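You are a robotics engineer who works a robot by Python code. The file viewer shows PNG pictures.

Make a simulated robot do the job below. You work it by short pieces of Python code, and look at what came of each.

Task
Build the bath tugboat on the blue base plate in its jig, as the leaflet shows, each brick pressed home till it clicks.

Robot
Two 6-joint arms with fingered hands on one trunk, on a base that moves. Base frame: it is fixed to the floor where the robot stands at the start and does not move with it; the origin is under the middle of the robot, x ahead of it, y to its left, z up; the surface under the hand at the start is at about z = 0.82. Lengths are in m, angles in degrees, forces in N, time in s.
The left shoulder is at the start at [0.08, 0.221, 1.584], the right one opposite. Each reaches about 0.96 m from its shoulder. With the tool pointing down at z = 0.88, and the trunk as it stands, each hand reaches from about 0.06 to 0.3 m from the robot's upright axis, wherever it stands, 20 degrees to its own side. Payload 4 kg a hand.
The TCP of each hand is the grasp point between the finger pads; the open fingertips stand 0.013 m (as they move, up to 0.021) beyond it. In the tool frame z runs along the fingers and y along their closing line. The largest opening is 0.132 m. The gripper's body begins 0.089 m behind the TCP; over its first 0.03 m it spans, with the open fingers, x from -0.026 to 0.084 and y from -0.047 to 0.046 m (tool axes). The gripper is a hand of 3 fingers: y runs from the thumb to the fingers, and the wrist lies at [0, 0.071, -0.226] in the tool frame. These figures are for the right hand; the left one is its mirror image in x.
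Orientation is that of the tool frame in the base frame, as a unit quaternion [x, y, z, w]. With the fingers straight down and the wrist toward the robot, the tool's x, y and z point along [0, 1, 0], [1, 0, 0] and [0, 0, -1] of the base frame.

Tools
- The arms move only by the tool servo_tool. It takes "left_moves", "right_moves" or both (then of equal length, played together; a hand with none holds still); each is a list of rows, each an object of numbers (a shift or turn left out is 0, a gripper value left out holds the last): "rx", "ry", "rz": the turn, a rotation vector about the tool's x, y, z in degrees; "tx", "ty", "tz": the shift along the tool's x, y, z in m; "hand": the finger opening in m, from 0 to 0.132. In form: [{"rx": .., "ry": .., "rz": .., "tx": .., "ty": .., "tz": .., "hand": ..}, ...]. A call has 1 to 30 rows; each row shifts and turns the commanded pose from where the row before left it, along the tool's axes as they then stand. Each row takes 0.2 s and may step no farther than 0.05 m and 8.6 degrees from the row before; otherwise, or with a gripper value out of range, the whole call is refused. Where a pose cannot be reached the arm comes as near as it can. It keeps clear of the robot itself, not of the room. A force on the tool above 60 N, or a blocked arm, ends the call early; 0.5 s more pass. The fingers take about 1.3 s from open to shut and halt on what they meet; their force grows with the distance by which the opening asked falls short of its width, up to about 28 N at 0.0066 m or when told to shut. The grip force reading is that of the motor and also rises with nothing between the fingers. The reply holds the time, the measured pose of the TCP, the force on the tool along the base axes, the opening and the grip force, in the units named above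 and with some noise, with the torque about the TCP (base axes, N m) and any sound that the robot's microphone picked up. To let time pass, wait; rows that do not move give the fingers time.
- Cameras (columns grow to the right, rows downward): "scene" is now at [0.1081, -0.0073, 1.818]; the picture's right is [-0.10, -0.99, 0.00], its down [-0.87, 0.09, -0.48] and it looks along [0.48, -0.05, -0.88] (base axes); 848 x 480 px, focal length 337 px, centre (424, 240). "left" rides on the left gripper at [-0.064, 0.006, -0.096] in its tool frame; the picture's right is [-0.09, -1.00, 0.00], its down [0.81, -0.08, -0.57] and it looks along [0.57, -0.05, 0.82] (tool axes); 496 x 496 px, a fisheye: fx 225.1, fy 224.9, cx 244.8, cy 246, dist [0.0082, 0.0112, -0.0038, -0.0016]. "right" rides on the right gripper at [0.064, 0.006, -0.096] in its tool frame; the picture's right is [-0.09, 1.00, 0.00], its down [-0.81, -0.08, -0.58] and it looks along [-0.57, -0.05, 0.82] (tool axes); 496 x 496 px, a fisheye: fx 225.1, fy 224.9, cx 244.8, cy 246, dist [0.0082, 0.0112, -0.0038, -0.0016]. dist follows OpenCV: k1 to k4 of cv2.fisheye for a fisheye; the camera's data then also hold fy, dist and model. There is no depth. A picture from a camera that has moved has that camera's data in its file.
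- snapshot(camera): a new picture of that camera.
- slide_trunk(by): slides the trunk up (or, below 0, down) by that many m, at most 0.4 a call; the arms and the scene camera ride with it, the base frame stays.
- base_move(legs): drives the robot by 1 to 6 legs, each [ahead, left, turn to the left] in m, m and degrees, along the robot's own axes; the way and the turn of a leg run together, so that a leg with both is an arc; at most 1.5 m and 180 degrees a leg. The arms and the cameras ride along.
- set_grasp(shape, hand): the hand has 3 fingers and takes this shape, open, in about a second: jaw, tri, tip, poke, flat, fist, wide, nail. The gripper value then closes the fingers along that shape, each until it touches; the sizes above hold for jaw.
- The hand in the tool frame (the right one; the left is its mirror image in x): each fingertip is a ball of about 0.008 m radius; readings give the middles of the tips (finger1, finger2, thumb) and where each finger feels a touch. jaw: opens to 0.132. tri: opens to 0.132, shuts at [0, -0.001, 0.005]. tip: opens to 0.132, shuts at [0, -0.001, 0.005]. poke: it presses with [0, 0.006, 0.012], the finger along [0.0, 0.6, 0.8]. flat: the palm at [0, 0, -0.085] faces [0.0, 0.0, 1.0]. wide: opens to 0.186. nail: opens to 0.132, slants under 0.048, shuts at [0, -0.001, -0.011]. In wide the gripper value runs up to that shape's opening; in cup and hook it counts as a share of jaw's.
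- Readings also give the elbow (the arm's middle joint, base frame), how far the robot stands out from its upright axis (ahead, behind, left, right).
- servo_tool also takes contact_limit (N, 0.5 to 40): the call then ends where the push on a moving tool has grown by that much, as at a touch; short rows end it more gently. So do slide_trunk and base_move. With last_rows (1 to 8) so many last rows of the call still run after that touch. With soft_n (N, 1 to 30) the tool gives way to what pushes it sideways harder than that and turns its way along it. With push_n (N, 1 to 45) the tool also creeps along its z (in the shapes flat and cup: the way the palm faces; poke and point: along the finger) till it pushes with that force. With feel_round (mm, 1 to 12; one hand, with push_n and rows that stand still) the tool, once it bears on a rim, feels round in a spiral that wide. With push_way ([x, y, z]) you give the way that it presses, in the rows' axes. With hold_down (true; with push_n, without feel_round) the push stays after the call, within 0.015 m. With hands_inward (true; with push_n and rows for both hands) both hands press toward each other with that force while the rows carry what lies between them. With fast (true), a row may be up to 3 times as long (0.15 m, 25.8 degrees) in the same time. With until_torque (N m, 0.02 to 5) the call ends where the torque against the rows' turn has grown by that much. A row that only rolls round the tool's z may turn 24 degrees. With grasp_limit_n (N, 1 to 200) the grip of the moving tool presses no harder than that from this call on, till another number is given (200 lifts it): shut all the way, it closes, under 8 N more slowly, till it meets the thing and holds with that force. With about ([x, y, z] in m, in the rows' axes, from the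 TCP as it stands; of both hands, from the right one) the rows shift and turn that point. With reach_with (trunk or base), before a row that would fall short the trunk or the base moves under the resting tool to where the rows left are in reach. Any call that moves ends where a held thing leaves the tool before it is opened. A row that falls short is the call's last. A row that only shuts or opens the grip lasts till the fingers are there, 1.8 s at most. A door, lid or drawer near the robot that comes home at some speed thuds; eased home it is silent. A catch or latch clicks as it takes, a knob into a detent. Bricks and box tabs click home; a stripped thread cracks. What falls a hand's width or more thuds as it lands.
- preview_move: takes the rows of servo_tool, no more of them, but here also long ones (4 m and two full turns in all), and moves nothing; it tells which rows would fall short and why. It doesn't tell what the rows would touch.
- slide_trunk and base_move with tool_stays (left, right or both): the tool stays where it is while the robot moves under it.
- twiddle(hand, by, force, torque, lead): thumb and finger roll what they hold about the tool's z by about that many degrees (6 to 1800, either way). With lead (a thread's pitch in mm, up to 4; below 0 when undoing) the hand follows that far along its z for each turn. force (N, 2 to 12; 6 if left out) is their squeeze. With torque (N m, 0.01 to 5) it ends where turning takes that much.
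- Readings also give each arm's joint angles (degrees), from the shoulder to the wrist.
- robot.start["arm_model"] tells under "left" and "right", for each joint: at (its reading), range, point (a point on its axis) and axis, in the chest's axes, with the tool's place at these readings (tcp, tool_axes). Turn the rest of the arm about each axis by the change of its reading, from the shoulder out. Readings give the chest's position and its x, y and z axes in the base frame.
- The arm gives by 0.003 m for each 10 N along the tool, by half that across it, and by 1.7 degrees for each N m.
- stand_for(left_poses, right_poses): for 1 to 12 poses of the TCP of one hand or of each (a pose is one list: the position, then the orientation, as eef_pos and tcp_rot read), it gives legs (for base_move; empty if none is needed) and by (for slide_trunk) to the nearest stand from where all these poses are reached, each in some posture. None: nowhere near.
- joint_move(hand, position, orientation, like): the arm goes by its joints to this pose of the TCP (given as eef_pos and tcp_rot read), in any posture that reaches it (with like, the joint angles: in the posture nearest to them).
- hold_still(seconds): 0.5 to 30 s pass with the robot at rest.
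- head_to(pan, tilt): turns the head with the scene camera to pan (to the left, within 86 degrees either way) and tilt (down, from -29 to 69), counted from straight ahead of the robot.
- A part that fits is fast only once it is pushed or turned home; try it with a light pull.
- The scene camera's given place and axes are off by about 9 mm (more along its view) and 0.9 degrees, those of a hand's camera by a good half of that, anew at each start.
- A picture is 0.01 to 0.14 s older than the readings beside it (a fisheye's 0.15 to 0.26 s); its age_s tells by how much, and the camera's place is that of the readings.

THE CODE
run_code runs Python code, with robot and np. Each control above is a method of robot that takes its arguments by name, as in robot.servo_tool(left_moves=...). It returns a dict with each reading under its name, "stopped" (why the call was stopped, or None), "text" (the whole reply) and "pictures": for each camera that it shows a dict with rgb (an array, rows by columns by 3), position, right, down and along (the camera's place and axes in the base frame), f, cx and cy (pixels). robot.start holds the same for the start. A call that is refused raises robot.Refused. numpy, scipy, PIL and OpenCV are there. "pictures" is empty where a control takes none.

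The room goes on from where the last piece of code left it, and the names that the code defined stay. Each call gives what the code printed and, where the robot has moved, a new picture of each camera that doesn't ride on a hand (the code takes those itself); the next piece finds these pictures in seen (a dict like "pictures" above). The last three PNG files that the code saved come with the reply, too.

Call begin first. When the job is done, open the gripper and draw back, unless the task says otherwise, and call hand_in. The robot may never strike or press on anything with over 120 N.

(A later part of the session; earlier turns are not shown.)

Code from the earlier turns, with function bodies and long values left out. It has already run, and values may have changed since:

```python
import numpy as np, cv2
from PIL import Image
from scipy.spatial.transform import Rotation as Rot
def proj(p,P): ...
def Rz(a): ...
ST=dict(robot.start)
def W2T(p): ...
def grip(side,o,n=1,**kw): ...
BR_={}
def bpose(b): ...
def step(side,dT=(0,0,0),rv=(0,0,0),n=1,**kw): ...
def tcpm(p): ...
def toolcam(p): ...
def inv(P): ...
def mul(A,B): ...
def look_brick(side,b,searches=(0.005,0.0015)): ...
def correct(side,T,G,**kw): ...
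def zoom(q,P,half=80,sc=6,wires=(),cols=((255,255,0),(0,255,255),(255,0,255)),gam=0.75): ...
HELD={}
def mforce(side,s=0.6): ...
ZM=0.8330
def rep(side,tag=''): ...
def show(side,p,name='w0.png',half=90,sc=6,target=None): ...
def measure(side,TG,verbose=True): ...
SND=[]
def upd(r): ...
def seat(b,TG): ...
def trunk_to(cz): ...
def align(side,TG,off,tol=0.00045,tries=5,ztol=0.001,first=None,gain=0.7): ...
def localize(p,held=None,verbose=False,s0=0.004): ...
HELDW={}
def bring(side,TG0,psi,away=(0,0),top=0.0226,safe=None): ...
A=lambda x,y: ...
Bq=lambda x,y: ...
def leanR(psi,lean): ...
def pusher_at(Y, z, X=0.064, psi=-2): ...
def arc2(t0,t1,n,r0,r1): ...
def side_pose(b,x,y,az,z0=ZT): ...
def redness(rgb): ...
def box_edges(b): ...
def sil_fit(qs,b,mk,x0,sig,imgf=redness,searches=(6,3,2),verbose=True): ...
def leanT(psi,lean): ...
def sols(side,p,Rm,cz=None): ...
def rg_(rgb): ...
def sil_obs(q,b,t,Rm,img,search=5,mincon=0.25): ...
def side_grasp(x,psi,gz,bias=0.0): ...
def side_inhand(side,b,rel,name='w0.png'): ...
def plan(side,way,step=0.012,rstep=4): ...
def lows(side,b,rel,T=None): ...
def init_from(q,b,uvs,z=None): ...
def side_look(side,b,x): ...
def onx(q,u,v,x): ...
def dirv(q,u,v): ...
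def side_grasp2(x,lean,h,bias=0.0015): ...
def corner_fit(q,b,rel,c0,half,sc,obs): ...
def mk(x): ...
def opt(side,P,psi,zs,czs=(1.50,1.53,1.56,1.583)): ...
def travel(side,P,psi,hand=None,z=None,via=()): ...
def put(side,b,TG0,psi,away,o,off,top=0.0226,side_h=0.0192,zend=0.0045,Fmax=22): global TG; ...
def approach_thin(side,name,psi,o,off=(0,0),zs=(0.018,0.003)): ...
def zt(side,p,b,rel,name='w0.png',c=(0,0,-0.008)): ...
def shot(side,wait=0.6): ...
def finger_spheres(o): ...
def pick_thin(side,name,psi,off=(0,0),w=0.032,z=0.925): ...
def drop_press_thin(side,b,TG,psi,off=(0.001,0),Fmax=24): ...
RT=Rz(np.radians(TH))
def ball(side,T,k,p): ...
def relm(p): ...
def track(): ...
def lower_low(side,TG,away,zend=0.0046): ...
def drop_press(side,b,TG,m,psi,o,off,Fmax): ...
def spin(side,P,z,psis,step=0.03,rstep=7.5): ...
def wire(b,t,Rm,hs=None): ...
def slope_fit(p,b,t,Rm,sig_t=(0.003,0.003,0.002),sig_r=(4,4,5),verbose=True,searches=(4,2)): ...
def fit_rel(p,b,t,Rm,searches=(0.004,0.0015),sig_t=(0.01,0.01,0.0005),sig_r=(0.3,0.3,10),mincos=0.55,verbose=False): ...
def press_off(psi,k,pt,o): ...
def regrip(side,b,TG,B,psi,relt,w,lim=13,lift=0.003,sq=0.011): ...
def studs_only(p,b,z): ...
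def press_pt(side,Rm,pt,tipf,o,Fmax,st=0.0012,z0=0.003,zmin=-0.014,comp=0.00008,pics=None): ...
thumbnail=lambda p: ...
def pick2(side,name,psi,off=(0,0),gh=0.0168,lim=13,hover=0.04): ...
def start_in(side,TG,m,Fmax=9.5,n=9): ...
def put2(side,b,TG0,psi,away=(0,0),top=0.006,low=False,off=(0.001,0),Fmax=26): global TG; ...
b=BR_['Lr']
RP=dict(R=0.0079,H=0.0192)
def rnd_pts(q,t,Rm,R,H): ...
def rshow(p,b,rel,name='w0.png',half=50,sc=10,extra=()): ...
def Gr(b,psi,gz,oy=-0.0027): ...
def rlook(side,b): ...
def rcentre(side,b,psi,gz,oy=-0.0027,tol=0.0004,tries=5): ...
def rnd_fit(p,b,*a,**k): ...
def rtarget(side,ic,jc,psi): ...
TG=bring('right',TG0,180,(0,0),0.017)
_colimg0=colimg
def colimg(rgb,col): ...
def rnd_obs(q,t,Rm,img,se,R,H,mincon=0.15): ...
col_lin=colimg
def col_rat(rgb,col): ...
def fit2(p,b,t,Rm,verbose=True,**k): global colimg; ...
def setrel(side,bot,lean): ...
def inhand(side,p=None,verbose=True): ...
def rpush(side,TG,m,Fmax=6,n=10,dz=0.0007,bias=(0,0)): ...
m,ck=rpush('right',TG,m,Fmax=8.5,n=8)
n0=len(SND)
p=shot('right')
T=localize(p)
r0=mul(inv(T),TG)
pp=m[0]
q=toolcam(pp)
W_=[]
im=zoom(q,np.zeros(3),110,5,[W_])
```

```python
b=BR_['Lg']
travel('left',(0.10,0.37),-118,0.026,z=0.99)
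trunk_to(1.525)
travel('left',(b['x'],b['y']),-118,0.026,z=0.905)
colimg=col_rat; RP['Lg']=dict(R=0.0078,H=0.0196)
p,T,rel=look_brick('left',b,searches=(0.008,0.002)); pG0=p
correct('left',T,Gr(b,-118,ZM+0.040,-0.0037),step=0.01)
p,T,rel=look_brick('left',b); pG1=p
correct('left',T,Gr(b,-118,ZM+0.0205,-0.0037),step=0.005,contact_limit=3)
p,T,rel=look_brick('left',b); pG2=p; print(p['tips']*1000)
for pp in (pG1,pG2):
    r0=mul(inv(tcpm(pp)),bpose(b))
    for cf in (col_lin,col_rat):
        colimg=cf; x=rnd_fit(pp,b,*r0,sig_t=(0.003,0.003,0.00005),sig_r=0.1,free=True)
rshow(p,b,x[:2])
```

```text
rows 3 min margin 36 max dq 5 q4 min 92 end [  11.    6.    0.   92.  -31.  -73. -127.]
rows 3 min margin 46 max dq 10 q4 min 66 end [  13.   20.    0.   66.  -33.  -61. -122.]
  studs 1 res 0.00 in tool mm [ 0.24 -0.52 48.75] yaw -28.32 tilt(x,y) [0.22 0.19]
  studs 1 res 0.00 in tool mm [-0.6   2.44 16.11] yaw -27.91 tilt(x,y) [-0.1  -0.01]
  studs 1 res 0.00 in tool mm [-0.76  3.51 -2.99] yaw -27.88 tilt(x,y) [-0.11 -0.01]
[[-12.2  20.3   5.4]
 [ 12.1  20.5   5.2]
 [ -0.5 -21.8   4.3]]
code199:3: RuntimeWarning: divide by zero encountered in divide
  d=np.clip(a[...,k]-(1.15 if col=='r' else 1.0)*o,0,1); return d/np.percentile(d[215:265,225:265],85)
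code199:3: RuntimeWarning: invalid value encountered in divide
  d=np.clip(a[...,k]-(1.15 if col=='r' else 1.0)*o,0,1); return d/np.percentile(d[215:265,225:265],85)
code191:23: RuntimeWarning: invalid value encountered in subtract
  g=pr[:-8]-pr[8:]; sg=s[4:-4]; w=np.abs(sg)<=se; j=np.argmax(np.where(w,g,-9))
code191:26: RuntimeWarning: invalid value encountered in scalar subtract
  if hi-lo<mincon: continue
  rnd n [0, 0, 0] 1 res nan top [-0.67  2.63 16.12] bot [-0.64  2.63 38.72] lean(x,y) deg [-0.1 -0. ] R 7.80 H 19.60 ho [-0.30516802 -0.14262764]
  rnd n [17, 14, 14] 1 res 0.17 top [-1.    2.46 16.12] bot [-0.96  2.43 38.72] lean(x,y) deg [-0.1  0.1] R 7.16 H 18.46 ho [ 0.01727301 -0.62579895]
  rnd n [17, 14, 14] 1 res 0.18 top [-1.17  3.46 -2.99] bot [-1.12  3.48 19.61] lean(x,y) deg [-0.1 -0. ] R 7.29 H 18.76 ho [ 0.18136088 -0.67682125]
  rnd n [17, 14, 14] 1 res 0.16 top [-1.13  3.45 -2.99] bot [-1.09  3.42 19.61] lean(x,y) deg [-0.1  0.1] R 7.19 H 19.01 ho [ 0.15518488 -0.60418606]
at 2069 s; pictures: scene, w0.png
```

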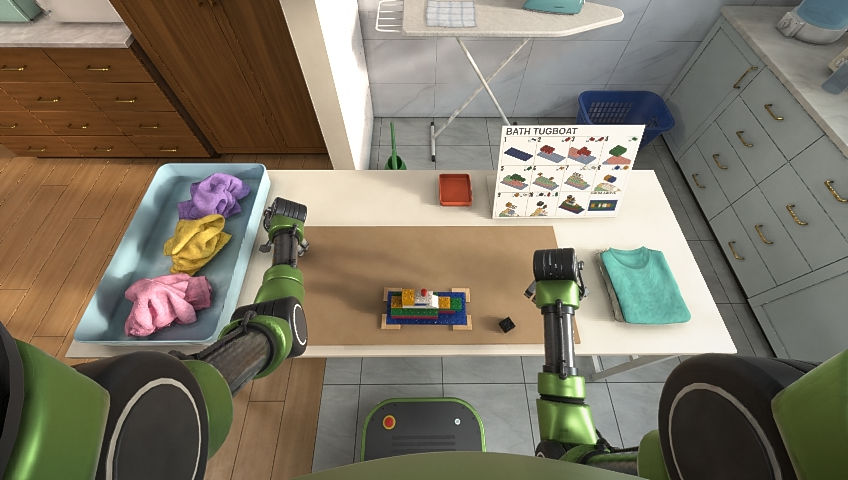

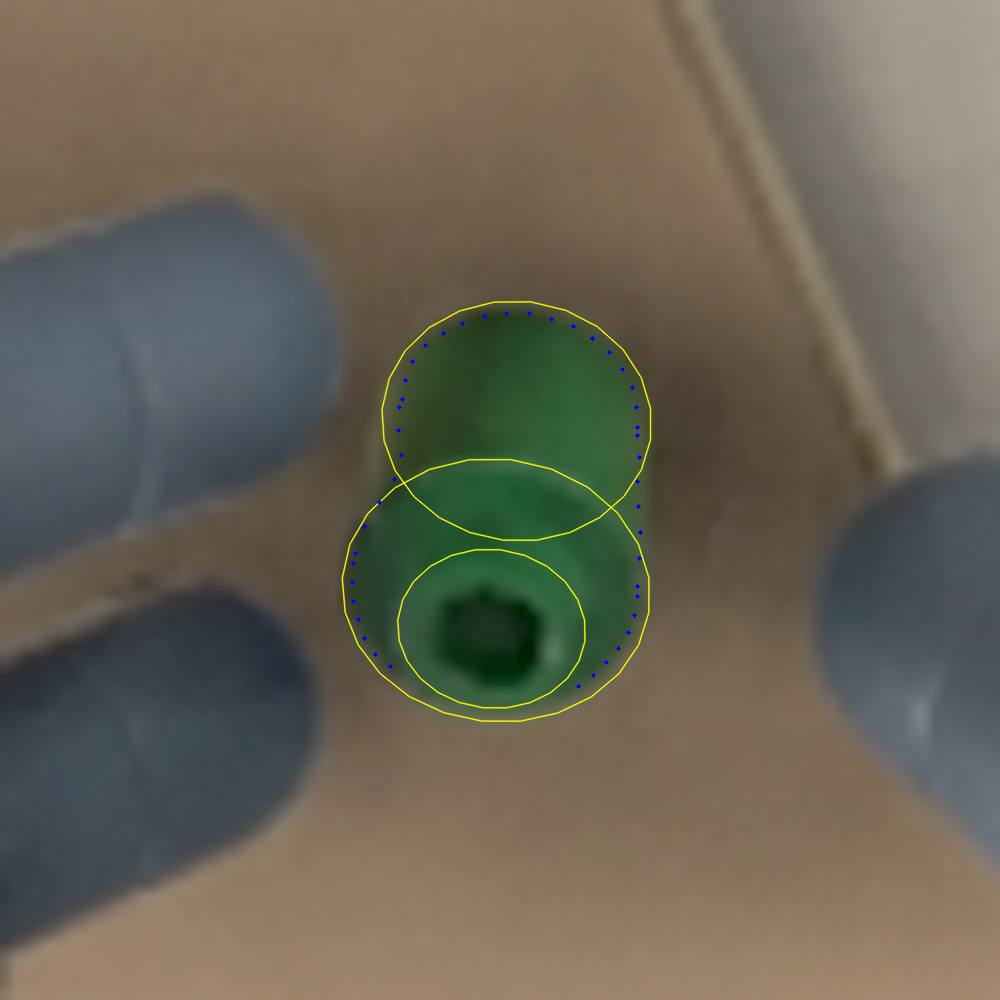

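```python
colimg=_colimg0
for pp in (pG0,pG1,pG2):
    r0=mul(inv(tcpm(pp)),bpose(b)); x=rnd_fit(pp,b,*r0,sig_t=(0.003,0.003,0.00005),sig_r=0.1,free=True)
RP['Lg']=dict(R=pp['rpar'][0],H=pp['rpar'][1],ho=pp['ho']); print(RP['Lg'])
def rlook(side,b):
    p=shot(side); T=tcpm(p); r0=mul(inv(T),bpose(b)); t,Rm,n,res=rnd_fit(p,b,*r0,sig_t=(0.003,0.003,0.00005),sig_r=0.1)
    w=W2T(mul(T,(t,Rm))[0]); b['x'],b['y']=w[:2]; b['zseen']=w[2]; return p,T,(t,Rm)
p,T,rel=rcentre('left',b,-118,ZM+0.0203,oy=-0.0035)
grip('left',0.018,2); p,T,rel=rcentre('left',b,-118,ZM+0.0203,oy=-0.0035); rshow(p,b,rel); print(p['tips']*1000); pG3=p
```

```text
rnd n [17, 14, 14] 1 res 0.07 top [-0.45 -0.6  48.75] bot [-0.54 -0.68 71.35] lean(x,y) deg [0.2 0.2] R 7.73 H 16.59 ho [ 0.19843412 -0.89095628]
  rnd n [17, 14, 14] 1 res 0.16 top [-1.31  2.46 16.12] bot [-1.27  2.44 38.72] lean(x,y) deg [-0.1  0.1] R 7.59 H 17.58 ho [ 0.03939271 -1.09989241]
  rnd n [17, 14, 14] 1 res 0.10 top [-1.39  3.48 -2.99] bot [-1.34  3.47 19.61] lean(x,y) deg [-0.1  0. ] R 7.60 H 18.26 ho [ 0.13446756 -1.07904391]
{'R': np.float64(0.0075990189402061975), 'H': np.float64(0.01825611364617559), 'ho': array([ 0.13446756, -1.07904391])}
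  rnd n [17, 14, 14] 1 res 0.17 top [-1.21  3.65 -2.99] bot [-1.17  3.63 19.61] lean(x,y) deg [-0.1  0.1] 
  rnd n [17, 14, 14] 1 res 0.15 top [-0.15  3.76 -1.63] bot [-0.11  3.7  20.97] lean(x,y) deg [-0.1  0.1] 
  err [-0.14  0.26  0.67]
  rnd n [13, 10, 9] 1 res 0.18 top [-0.2   3.65 -1.63] bot [-0.15  3.6  20.97] lean(x,y) deg [-0.1  0.1] 
  err [-0.19  0.15  0.68]
[[-11.7  17.1   5.4]
 [ 12.2  16.6   5.8]
 [  0.2 -17.5   3.6]]
at 2073 s; pictures: scene, w0.png
```

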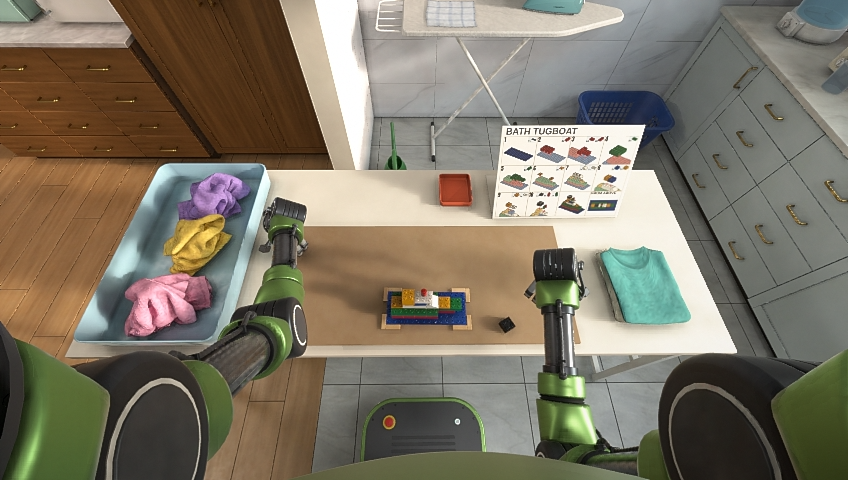

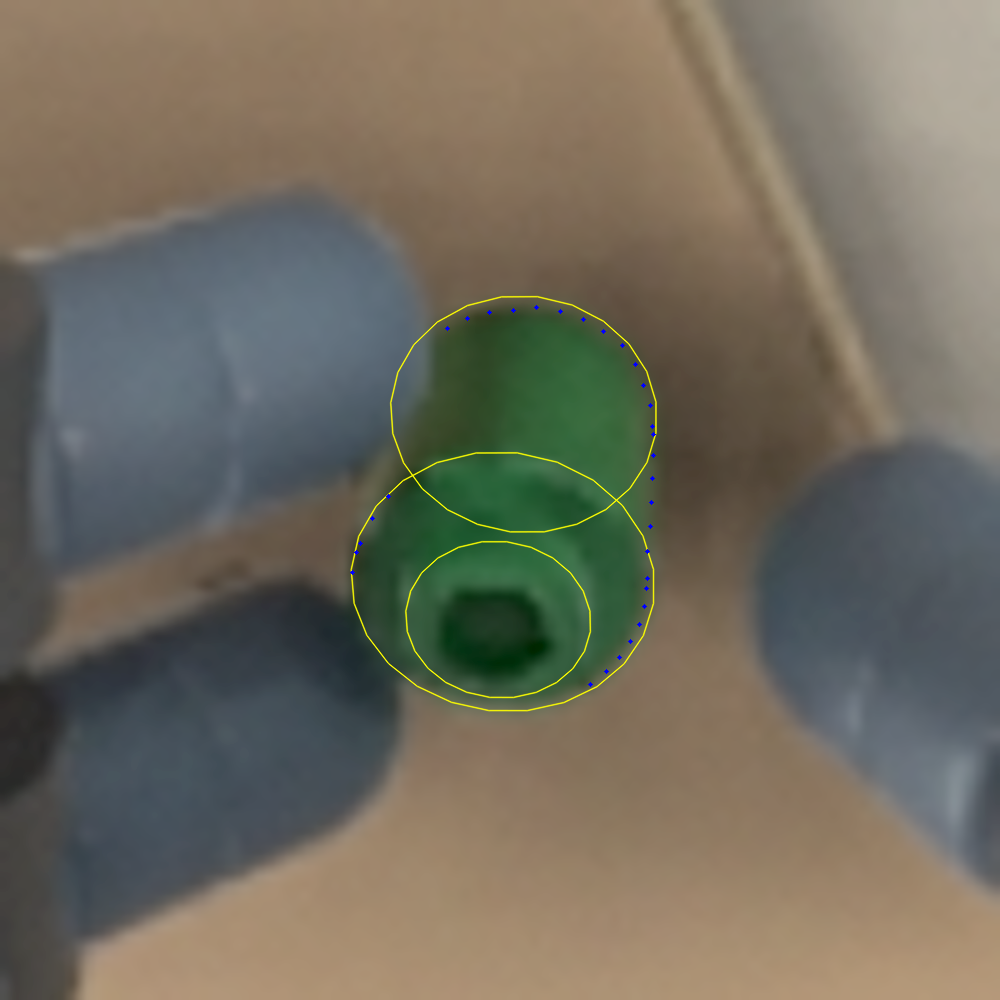

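```python
def rcentre(side,b,psi,gz,oy=-0.0027,tol=0.0004,tries=6,ztol=0.00045):
    for k in range(tries):
        p,T,rel=rlook(side,b); G=Gr(b,psi,gz,oy); e=mul(inv(T),G)
        if np.abs(e[0][:2]).max()<tol and abs(e[0][2])<ztol and np.degrees(Rot.from_matrix(e[1]).magnitude())<0.8 or k==tries-1: break
        G=(T[0]+(G[0]-T[0])*0.75,G[1]); correct(side,T,G)
    print('  err',(e[0]*1000).round(2)); return p,T,rel
p,T,rel=rcentre('left',b,-118,ZM+0.0197,oy=-0.0031,tol=0.0005); pG3=p; relG=rel
if abs(rel[0][0])<0.0008 and abs(rel[0][1]-0.0031)<0.0008 and -0.0037<rel[0][2]<-0.0022:
    r=upd(robot.servo_tool(left_moves=[dict(hand=0.001),{},{}],grasp_limit_n=6)); print(r['stopped']); rep('left','closed')
    p=shot('left'); rel2=rnd_fit(p,b,*rel,sig_t=(0.003,0.003,0.00005),sig_r=4)[:2]; rshow(p,b,rel2)
```

```text
rnd n [13, 10, 9] 1 res 0.19 top [-0.19  3.66 -1.63] bot [-0.14  3.63 20.97] lean(x,y) deg [-0.1  0.1] 
  rnd n [13, 10, 14] 1 res 0.17 top [-1.28  3.22 -3.86] bot [-1.31  3.22 18.74] lean(x,y) deg [0.1 0. ] 
  rnd n [13, 11, 11] 1 res 0.24 top [-0.41  3.08 -2.82] bot [-0.45  3.11 19.78] lean(x,y) deg [ 0.1 -0.1] 
  err [-0.43 -0.02  0.07]
None
closed z 0.8527 F [-0.05 -0.03  0.26] open 0.0078 grip 5.5 tips [[-12.5, 11.2, 5.1], [11.2, 10.0, 4.7], [-0.3, -12.4, 3.0]] touch [[-0.0064, 0.0067, 0.0051], [0.0058, 0.0067, 0.0049], [0.0001, -0.0049, 0.0034]]
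  rnd n [8, 3, 2] 1 res 0.09 top [-0.72  1.73 -2.82] bot [-0.31  2.07 19.78] lean(x,y) deg [-1.  -0.9]
at 2079 s; pictures: scene, w0.png
```

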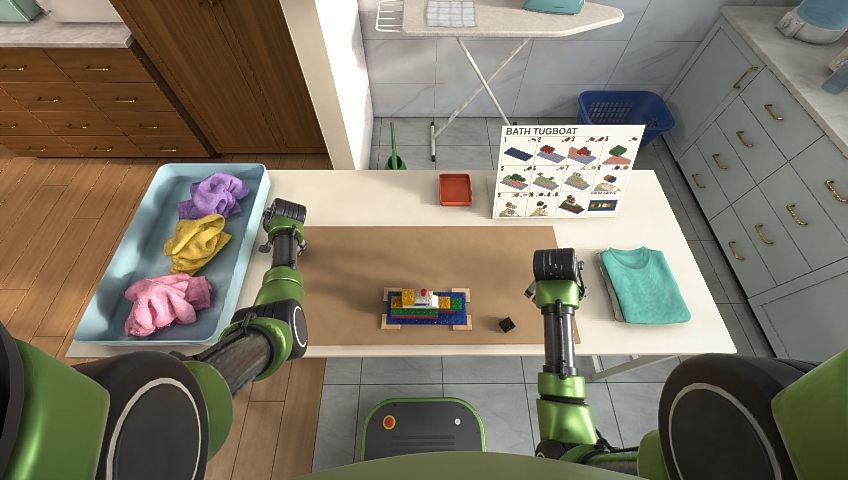

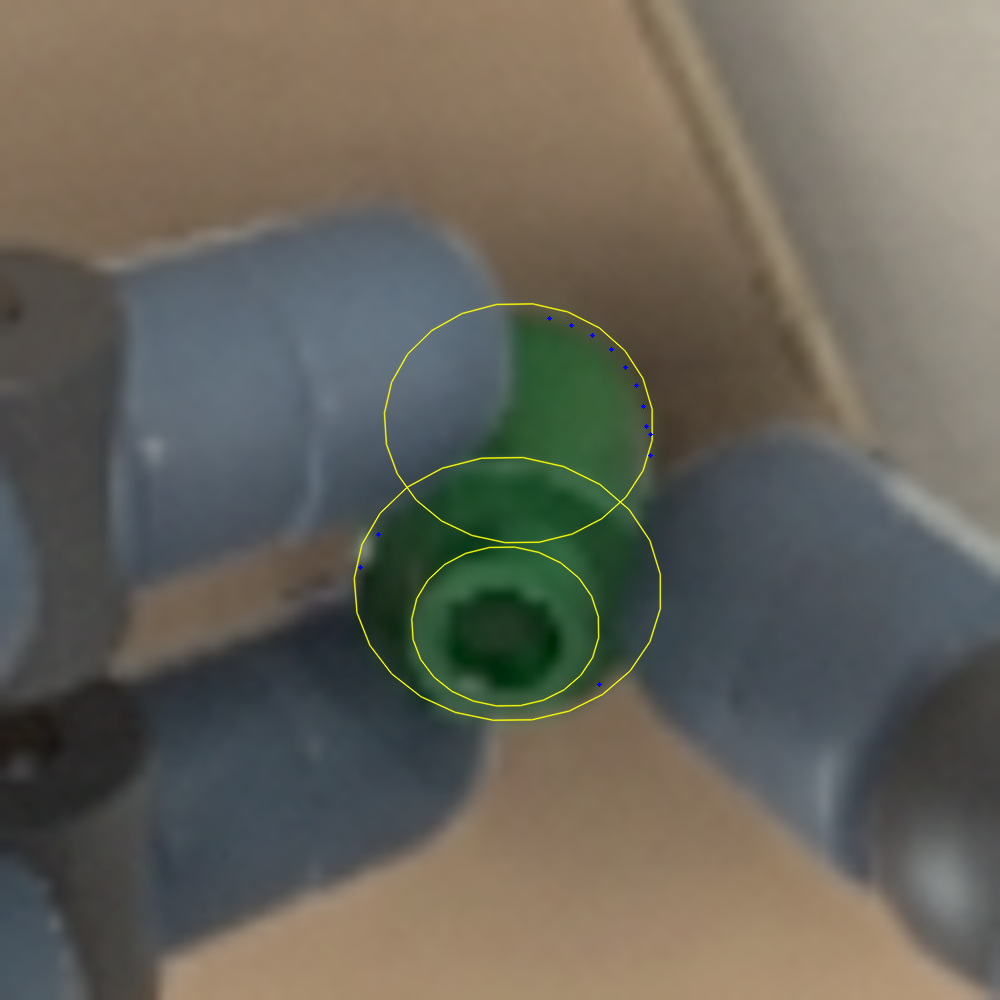

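```python
r=upd(robot.servo_tool(left_moves=[dict(tz=-0.002),dict(tz=-0.003),dict(tz=-0.004)])); print(r['stopped']); rep('left','lifted')
t0=rel2[0].copy()
for k in range(2):
    p=shot('left',1.0); r_=rnd_fit(p,b,t0,rel2[1],sig_t=(0.002,0.003,0.00005),sig_r=3)[:2]; print(proj(toolcam(p),r_[0])-p['ho'])
rshow(p,b,r_); rep('left','after'); pG4=p
```

```text
None
lifted z 0.8621 F [ 0.23  0.23 -0.13] open 0.0078 grip 5.9 tips [[-12.5, 11.2, 5.1], [11.2, 10.0, 4.7], [-0.3, -12.4, 3.0]] touch [[-0.0067, 0.0073, 0.0049], [0.0063, 0.0072, 0.0053], [0.0003, -0.0051, 0.0033]]
  rnd n [8, 4, 2] 1 res 0.07 top [-0.76  1.74 -2.81] bot [-0.39  2.53 19.77] lean(x,y) deg [-0.9 -2. ] 
[231.85289208 236.36553921]
  rnd n [8, 4, 2] 1 res 0.07 top [-0.75  1.73 -2.81] bot [-0.36  2.54 19.77] lean(x,y) deg [-1. -2.] 
[231.85963832 236.38791139]
after z 0.8621 F [-0.15  0.18  0.02] open 0.0078 grip 5.9 tips [[-12.5, 11.2, 5.1], [11.2, 10.0, 4.7], [-0.3, -12.4, 3.0]] touch [[-0.007, 0.0069, 0.006], [0.0055, 0.0073, 0.0056], [-0.0004, -0.006, 0.003]]
at 2085 s; pictures: scene, w0.png
```

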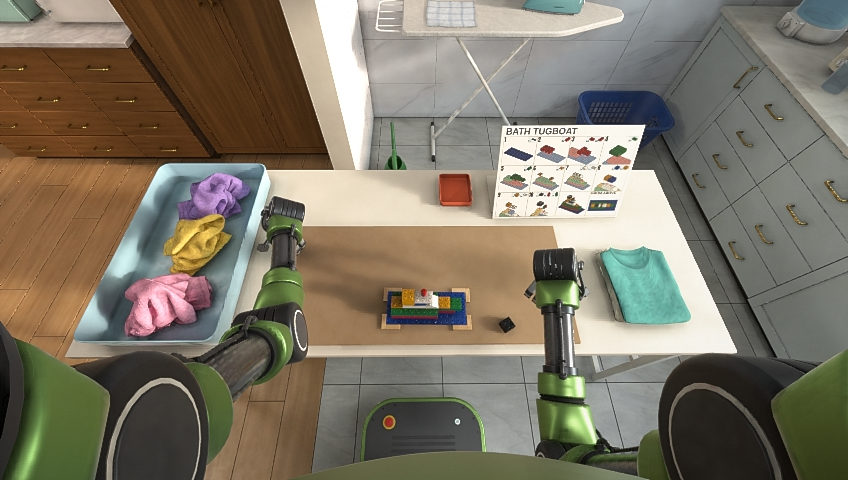

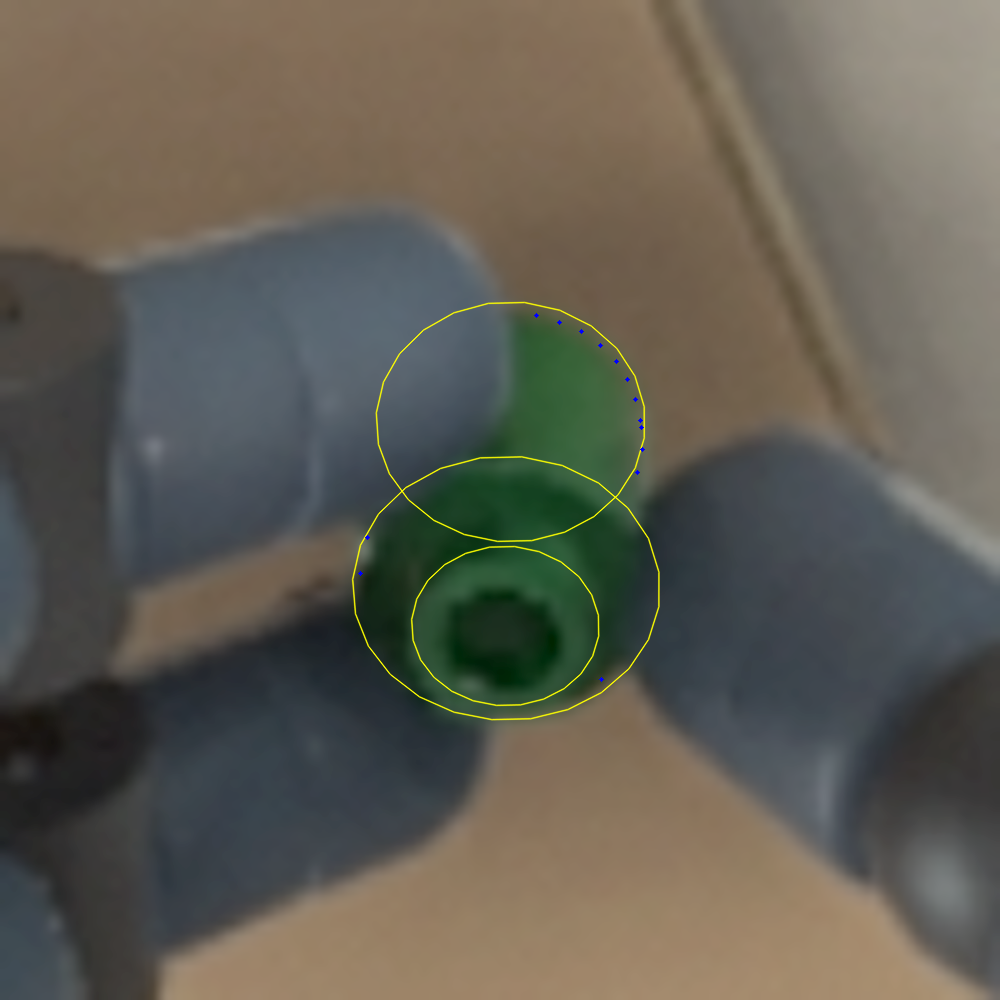

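```python
HELD['left']=(b,r_); HELDW['left']=0.008; b['on']='hand'
setrel('left',(-0.1,2.3,19.77),(-0.9,-1.5))
travel('left',(0.12,0.33),-118,z=0.93)
trunk_to(1.578)
p=inhand('left'); print()
travel('left',(0.0,0.14),-118,z=0.985)
TG0=rtarget('left',6,2,-116.5)
TG=bring('left',TG0,-116.5,(-1,0),0.0235)
m=measure('left',TG); show('left',m[0],'w1.png',target=TG,half=80,sc=6); print(ST['left_joint angles'],ST['chest position'])
```

```text
rows 5 min margin 42 max dq 7 q4 min 58 end [   5.    8.    0.   88.  -34.  -73. -120.]
     hole shift in tool mm [ 0.16 -0.54]
rows 8 min margin 21 max dq 5 q4 min 88 end [-26.  -6.   0. 104. -40. -94. -98.]
     hole shift in tool mm [0.12 0.2 ]  bottom err mm [-4.04 -2.8  33.93] rot [-0.19  0.19 -0.2 ] | n 34 rel [-0.5  1.7 -2.8] F [0.03, 0.18, -0.05] grip 5.9
[-44.4, 4.6, 0.0, 91.0, -40.7, -106.0, -81.8] [0.3024, -0.2291, 1.5755]
at 2093 s; pictures: scene, w1.png
```

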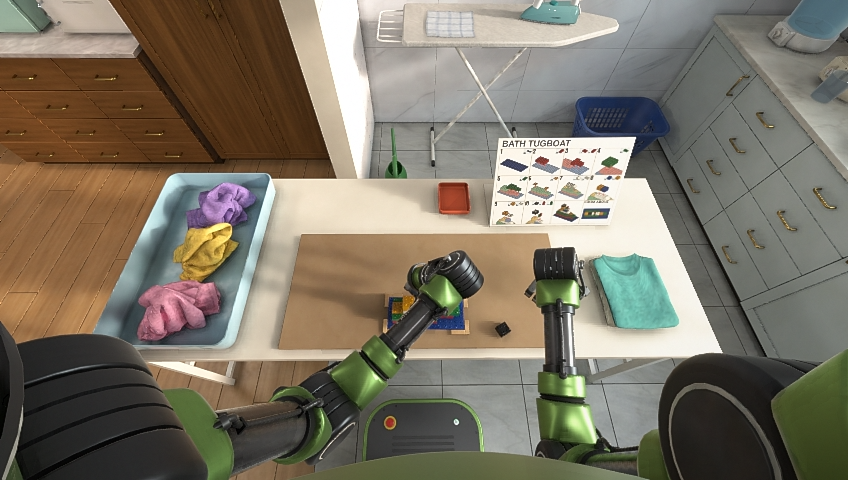

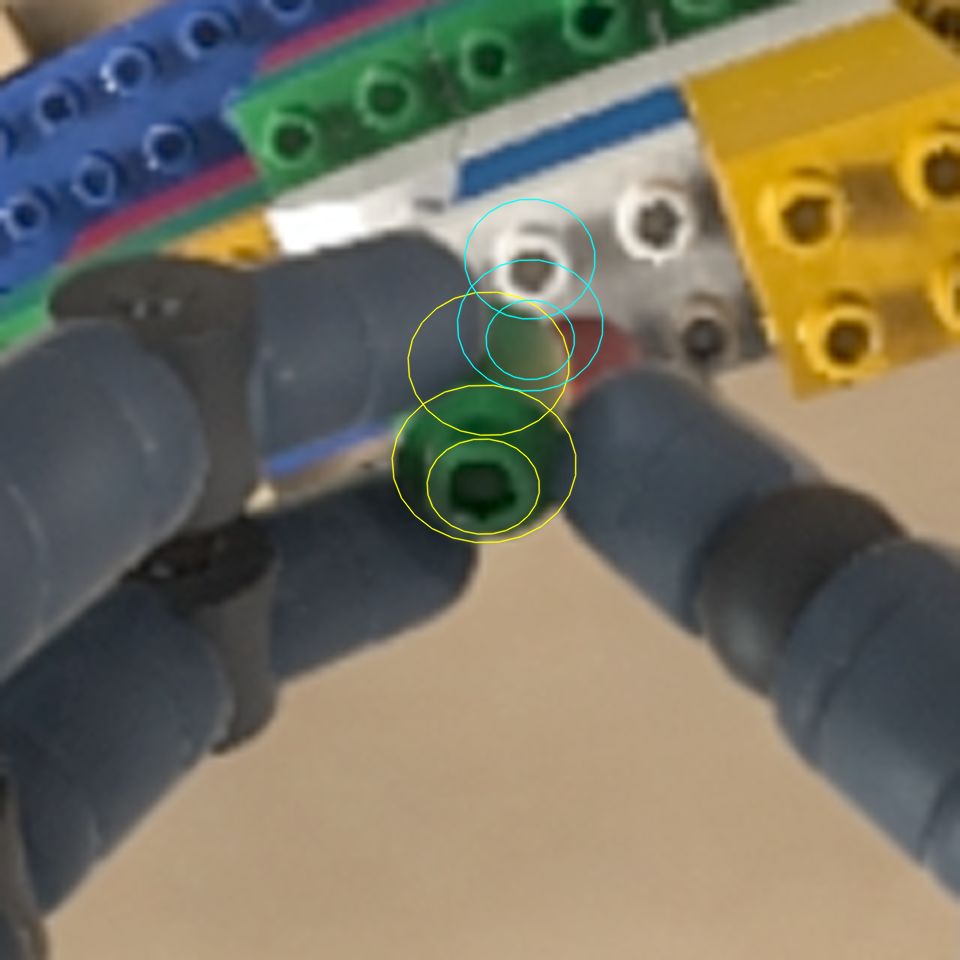

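```python
m=align('left',TG,(-0.0022,0,0.027),tol=0.0008,ztol=0.0015,tries=3,first=m)
m=align('left',TG,(-0.0018,0,0.017),tol=0.0007,ztol=0.0015,tries=3,first=m)
m=align('left',TG,(-0.0012,0,0.009),tol=0.0005,ztol=0.001,tries=3,first=m)
p=m[0]; x=rnd_fit(p,b,*HELD['left'][1],sig_t=(0.001,0.002,0.00005),sig_r=2,ses=(2,1.5))
rshow(p,b,HELD['left'][1],extra=[wire(b,*mul(inv(p['loc']),TG))]); print(p['tips']*1000)
```

```text
hole shift in tool mm [0.11 0.21]  bottom err mm [-2.29  0.36 27.9 ] rot [-0.15  0.14 -0.21] | n 34 rel [-0.5  1.7 -2.8] F [-0.13, -0.28, -0.03] grip 5.8
     hole shift in tool mm [0.12 0.21]  bottom err mm [-2.2   0.34 17.12] rot [-0.14  0.18 -0.19] | n 33 rel [-0.5  1.7 -2.8] F [0.07, 0.11, 0.28] grip 5.8
     hole shift in tool mm [0.45 0.31]  bottom err mm [-1.4   1.28  9.11] rot [-0.16  0.17 -0.2 ] | n 33 rel [-0.5  1.7 -2.8] F [0.01, 0.14, 0.02] grip 6.7
     hole shift in tool mm [0.43 0.34]  bottom err mm [-1.39  0.37  9.14] rot [-0.12  0.26 -0.15] | n 33 rel [-0.5  1.7 -2.8] F [-0.04, -0.13, 0.14] grip 6.1
  rnd n [8, 3, 3] 1 res 0.33 top [-0.64  1.7  -2.82] bot [-0.24  2.68 19.76] lean(x,y) deg [-1.  -2.5] 
[[-12.4  10.9   5.5]
 [ 12.1  10.3   5. ]
 [ -0.4 -11.3   3.9]]
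at 2100 s; pictures: scene, w0.png
```

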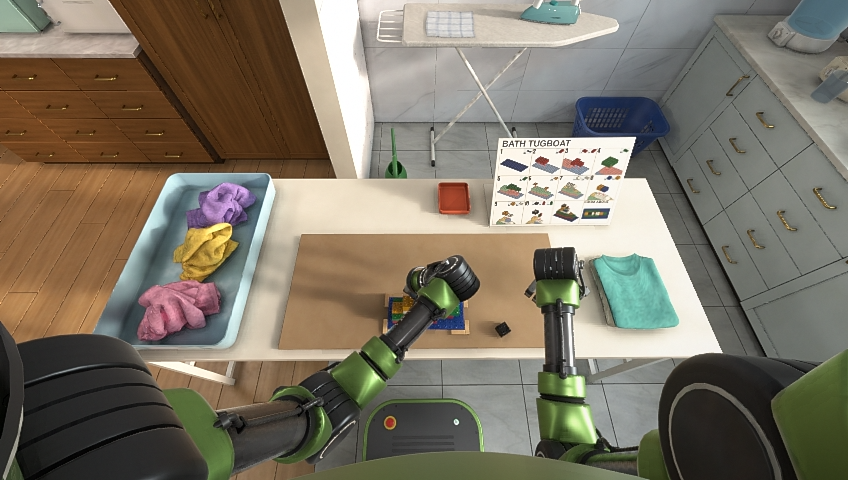

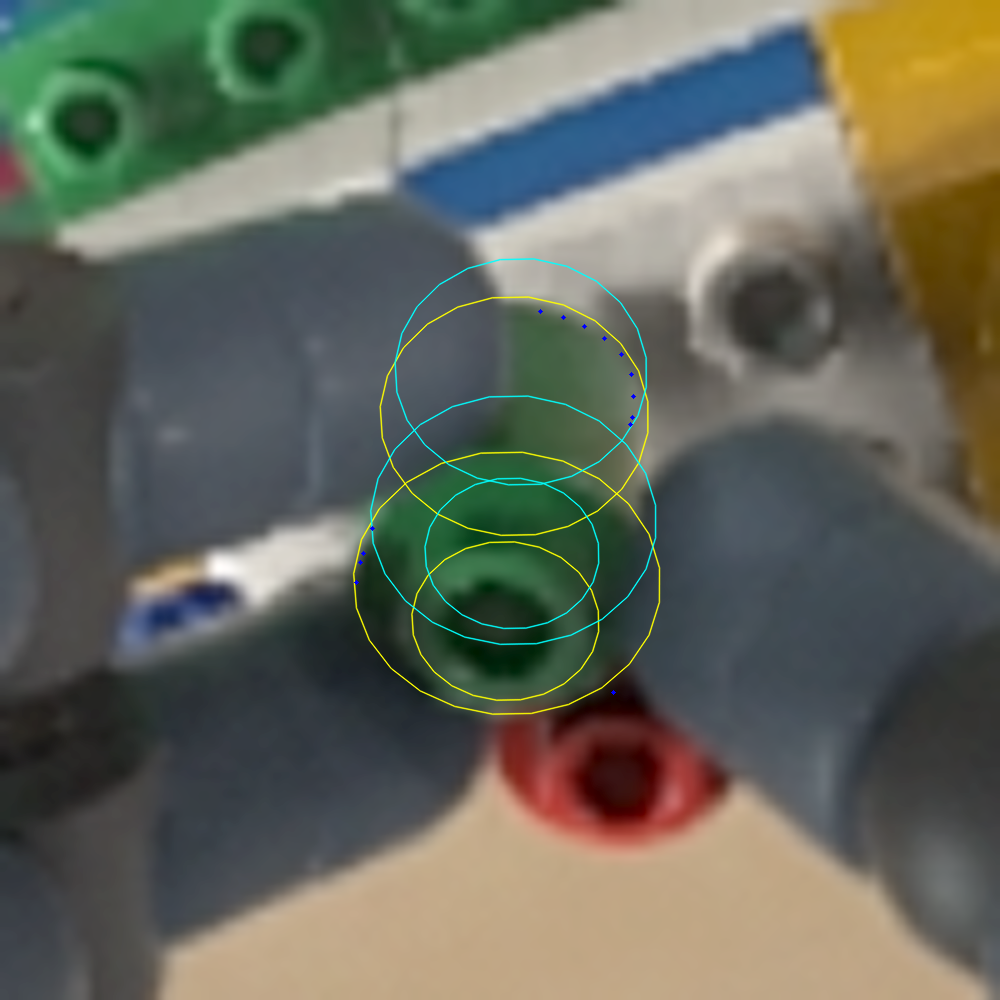

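```python
setrel('left',(-0.05,2.5,19.77),(-0.6,-1.4))
m=align('left',TG,(-0.0005,0,0.0058),tol=0.0004,ztol=0.0007,tries=3)
m=align('left',TG,(-0.0001,0,0.0050),tol=0.0003,ztol=0.0006,tries=5,first=m)
if np.abs(m[2][:2]).max()<0.0006:
    m,ck=rpush('left',TG,m,Fmax=4.5); print(ck); rep('left','push')
rshow(m[0],b,HELD['left'][1],extra=[wire(b,*mul(inv(m[0]['loc']),TG))])
```

```text
hole shift in tool mm [0.27 0.11]  bottom err mm [-1.37  0.16  9.13] rot [ 0.11  0.49 -0.14] | n 33 rel [-0.3  1.9 -2.8] F [-0.14, -0.22, 0.45] grip 6.2
     hole shift in tool mm [0.09 0.2 ]  bottom err mm [-0.48 -0.22  5.84] rot [ 0.13  0.38 -0.19] | n 32 rel [-0.3  1.9 -2.8] F [0.15, -0.11, -0.28] grip 6.2
     hole shift in tool mm [0.09 0.2 ]  bottom err mm [-0.58  0.59  5.3 ] rot [ 0.13  0.41 -0.18] | n 32 rel [-0.3  1.9 -2.8] F [-0.01, 0.06, 0.19] grip 6.4
     hole shift in tool mm [0.11 0.21]  bottom err mm [ 0.45 -0.17  4.99] rot [ 0.12  0.45 -0.17] | n 32 rel [-0.3  1.9 -2.8] F [-0.01, -0.26, -0.03] grip 5.8
     hole shift in tool mm [0.1  0.19]  bottom err mm [ 0.42 -0.11  4.99] rot [ 0.1   0.44 -0.17] | n 32 rel [-0.3  1.9 -2.8] F [-0.55, -0.47, 0.35] grip 5.8
     hole shift in tool mm [0.1  0.22]  bottom err mm [-0.67 -0.72  4.43] rot [ 0.11  0.4  -0.17] | n 32 rel [-0.3  1.9 -2.8] F [-0.33, 0.07, 0.2] grip 6.0
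     hole shift in tool mm [0.1  0.21]  bottom err mm [-0.76  0.02  5.29] rot [ 0.11  0.42 -0.17] | n 32 rel [-0.3  1.9 -2.8] F [-0.25, -0.25, 0.17] grip 6.2
at 2107 s; pictures: scene, w0.png
```

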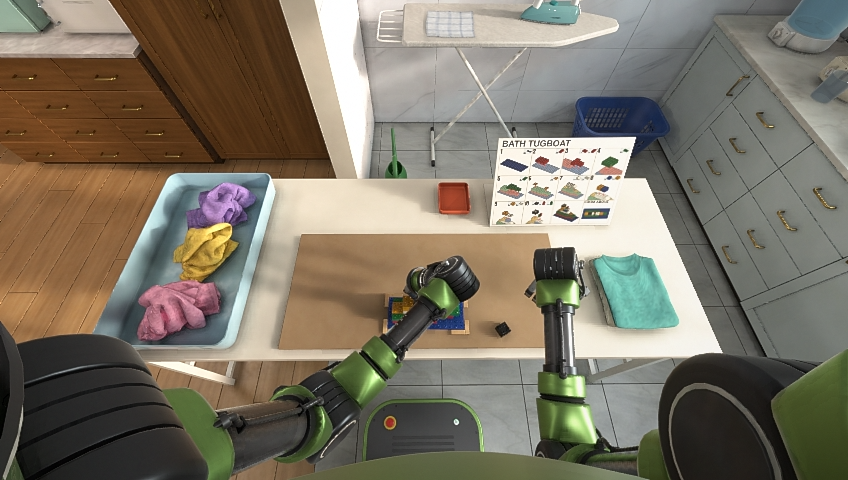

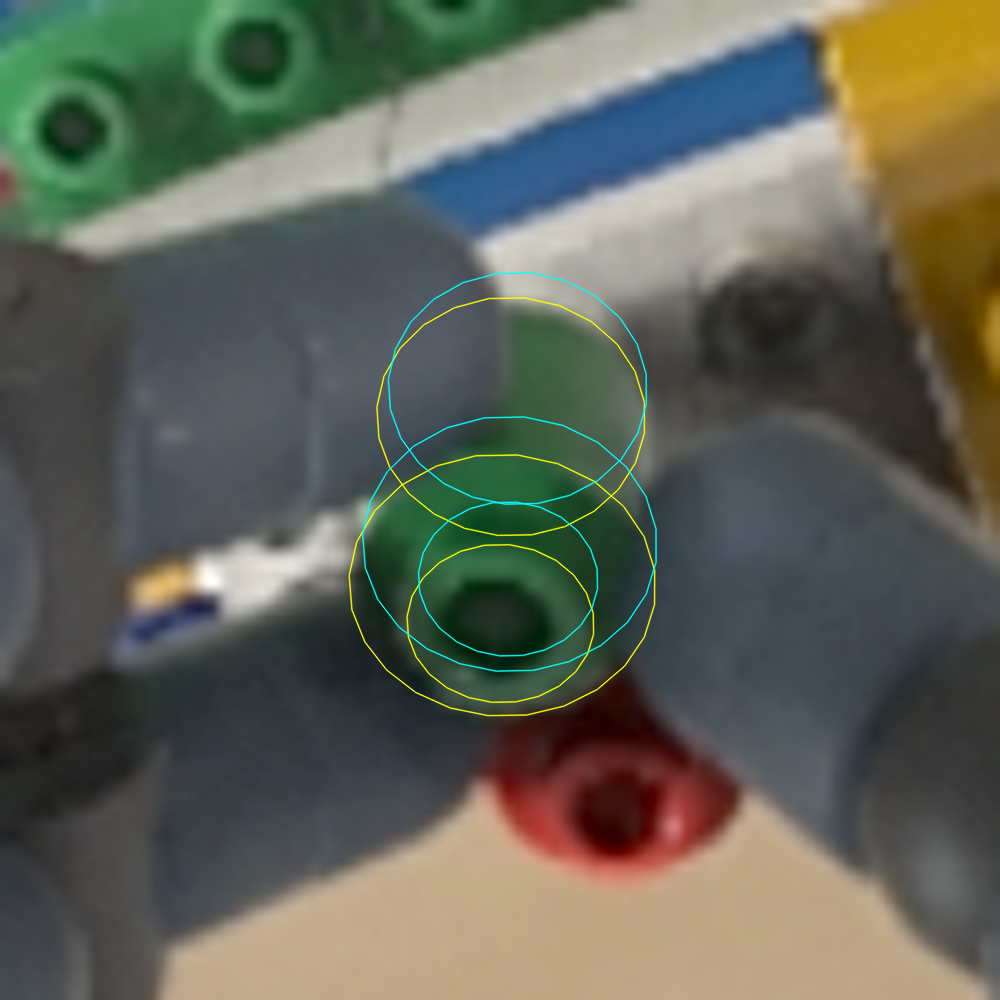

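```python
def fine(side,TG,m,goal=(0,0,0.0047),tol=0.0004,n=12,gain=0.55):
    for k in range(n):
        d=m[2]-np.array(goal)
        if np.abs(d[:2]).max()<tol and d[2]<0.0004: return m,True
        step(side,(-d[0]*gain,-d[1]*gain,-d[2]*gain)); m=measure(side,TG)
    return m,False
m,ok=fine('left',TG,m)
if ok:
    m,ck=rpush('left',TG,m,Fmax=4.5); print(ck); rep('left','push')
rshow(m[0],b,HELD['left'][1],extra=[wire(b,*mul(inv(m[0]['loc']),TG))])
```

```text
hole shift in tool mm [0.09 0.2 ]  bottom err mm [ 0.18 -0.38  5.14] rot [ 0.12  0.46 -0.16] | n 32 rel [-0.3  1.9 -2.8] F [0.13, -0.12, 0.26] grip 5.5
     hole shift in tool mm [0.11 0.21]  bottom err mm [ 0.05 -0.12  5.14] rot [ 0.11  0.42 -0.19] | n 32 rel [-0.3  1.9 -2.8] F [0.02, 0.3, -0.38] grip 6.3
     hole shift in tool mm [ 0.36 -0.5 ]  bottom err mm [-0.19  0.79  5.17] rot [ 0.08  0.39 -0.21] | n 32 rel [-0.3  1.9 -2.8] F [0.01, -0.47, -0.02] grip 6.0
     hole shift in tool mm [ 0.36 -0.28]  bottom err mm [-0.13  0.81  5.2 ] rot [ 0.1   0.4  -0.19] | n 32 rel [-0.3  1.9 -2.8] F [-0.06, -0.33, -0.07] grip 6.1
     hole shift in tool mm [ 0.21 -0.26]  bottom err mm [-0.09  0.19  4.7 ] rot [ 0.08  0.42 -0.19] | n 32 rel [-0.3  1.9 -2.8] F [-0.03, 0.05, -0.06] grip 6.0
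     hole shift in tool mm [ 0.28 -0.3 ]  bottom err mm [-0.15 -0.47  4.15] rot [ 0.08  0.39 -0.19] | n 32 rel [-0.3  1.9 -2.8] F [0.01, -0.28, -0.22] grip 6.6
     hole shift in tool mm [ 0.4 -0.3]  bottom err mm [ 0.39 -0.26  4.03] rot [ 0.1   0.48 -0.19] | n 32 rel [-0.3  1.9 -2.8] F [-1.33, -0.8, 1.02] grip 7.0
     hole shift in tool mm [ 0.49 -0.27]  bottom err mm [ 0.07 -0.09  3.46] rot [ 0.04  0.34 -0.19] | n 32 rel [-0.3  1.9 -2.8] F [-1.05, -0.31, 2.81] grip 6.1
     hole shift in tool mm [ 0.71 -0.69]  bottom err mm [ 0.2  -0.15  2.33] rot [ 0.1   0.43 -0.18] | n 32 rel [-0.3  1.9 -2.8] F [-0.63, 0.44, 1.46] grip 6.0
     hole shift in tool mm [ 0.88 -0.62]  bottom err mm [ 0.11 -0.43  1.85] rot [ 0.09  0.39 -0.2 ] | n 33 rel [-0.3  1.9 -2.8] F [-0.98, 0.8, 2.66] grip 6.2
     hole shift in tool mm [ 0.82 -0.56]  bottom err mm [ 0.11 -0.25  1.67] rot [ 0.11  0.35 -0.2 ] | n 33 rel [-0.3  1.9 -2.8] F [-0.63, 0.41, 3.43] grip 6.2
     hole shift in tool mm [ 1.05 -0.68]  bottom err mm [ 0.1  -0.06  1.07] rot [ 0.05  0.34 -0.2 ] | n 32 rel [-0.3  1.9 -2.8] F [-0.62, 0.33, 4.86] grip 6.2
False
push z 0.9433 F [-0.65 -0.22  4.6 ] open 0.0085 grip 5.9 tips [[-12.8, 10.7, 4.7], [12.4, 9.7, 4.9], [-0.8, -11.5, 2.4]] touch [[-0.007, 0.0074, 0.0054], [0.0073, 0.0068, 0.0048], [-0.0001, -0.0066, 0.003]]
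at 2121 s; pictures: scene, w0.png
```

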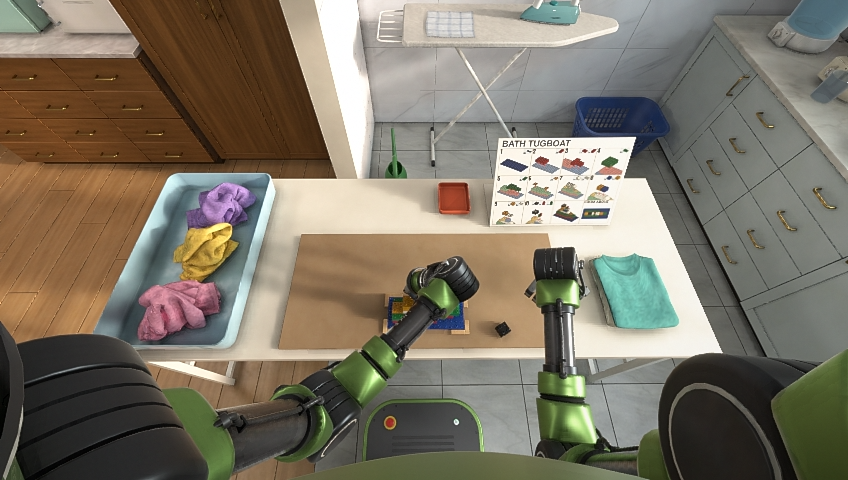

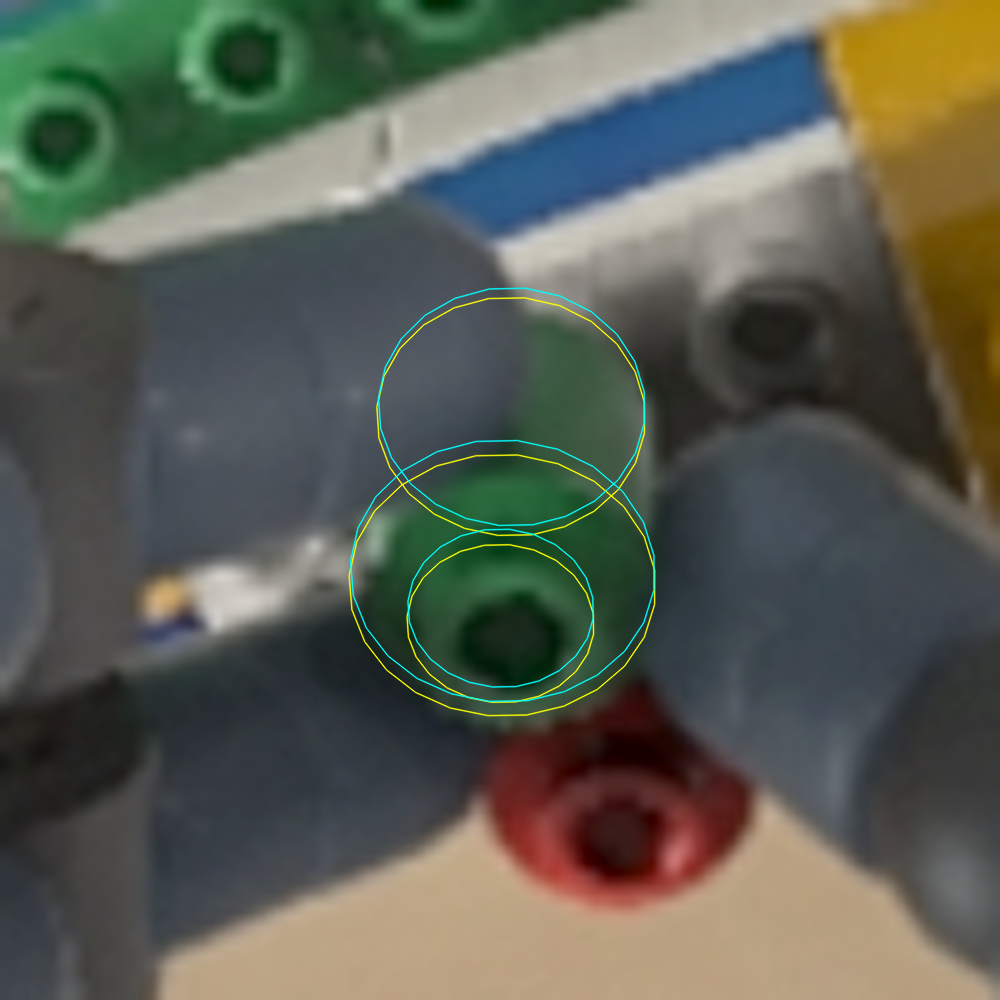

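```python
def rpush(side,TG,m,Fmax=6,n=10,dz=0.0007,bias=(0,0),hmax=0.0026,zmin=-0.0032):
    n0=len(SND)
    for k in range(n):
        F=RT.T@np.array(ST[side+'_mean force']); lat=-(m[2][:2]-np.array(bias))*0.5 if F[2]<0.8 and m[2][2]>0.0035 else np.where(np.abs(F[:2])>0.7,F[:2],0)*0.0001
        step(side,(lat[0],lat[1],-dz)); m=measure(side,TG); F=RT.T@np.array(ST[side+'_mean force'])
        if F[2]>Fmax or len(SND)>n0 or m[2][2]<zmin or ('hole' not in m[0]) or np.abs(m[0]['hole']).max()>hmax: break
    return m,len(SND)>n0
m,ck=rpush('left',TG,m,Fmax=8.5,n=8); print(ck); rep('left','push')
rshow(m[0],b,HELD['left'][1],extra=[wire(b,*mul(inv(m[0]['loc']),TG))])
```

```text
hole shift in tool mm [ 0.89 -0.07]  bottom err mm [0.12 0.02 0.57] rot [ 0.02  0.37 -0.21] | n 33 rel [-0.3  1.9 -2.8] F [-0.42, 0.27, 3.64] grip 6.2
     hole shift in tool mm [ 1.15 -0.42]  bottom err mm [ 0.13 -0.02 -0.14] rot [ 0.04  0.37 -0.2 ] | n 33 rel [-0.3  1.9 -2.8] F [-0.72, -0.83, 4.13] grip 6.0
     hole shift in tool mm [ 1.03 -0.36]  bottom err mm [-0.33  0.   -0.92] rot [ 0.04  0.33 -0.19] | n 33 rel [-0.3  1.9 -2.8] F [0.04, -0.22, 4.12] grip 6.5
  SOUND ['heard: click']
     hole shift in tool mm [ 1.12 -0.34]  bottom err mm [-0.22 -0.43 -1.58] rot [ 0.09  0.33 -0.16] | n 33 rel [-0.3  1.9 -2.8] F [-0.4, 0.69, 4.37] grip 6.2
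True
push z 0.9400 F [-0.49  1.19  4.11] open 0.009 grip 6.2 tips [[-11.6, 9.7, 4.0], [12.1, 9.4, 4.0], [0.1, -12.4, 2.1]] touch [[-0.0074, 0.0069, 0.0036], [0.007, 0.0054, 0.0042], [0.0001, -0.006, 0.0028]]
at 2126 s; pictures: scene, w0.png
```

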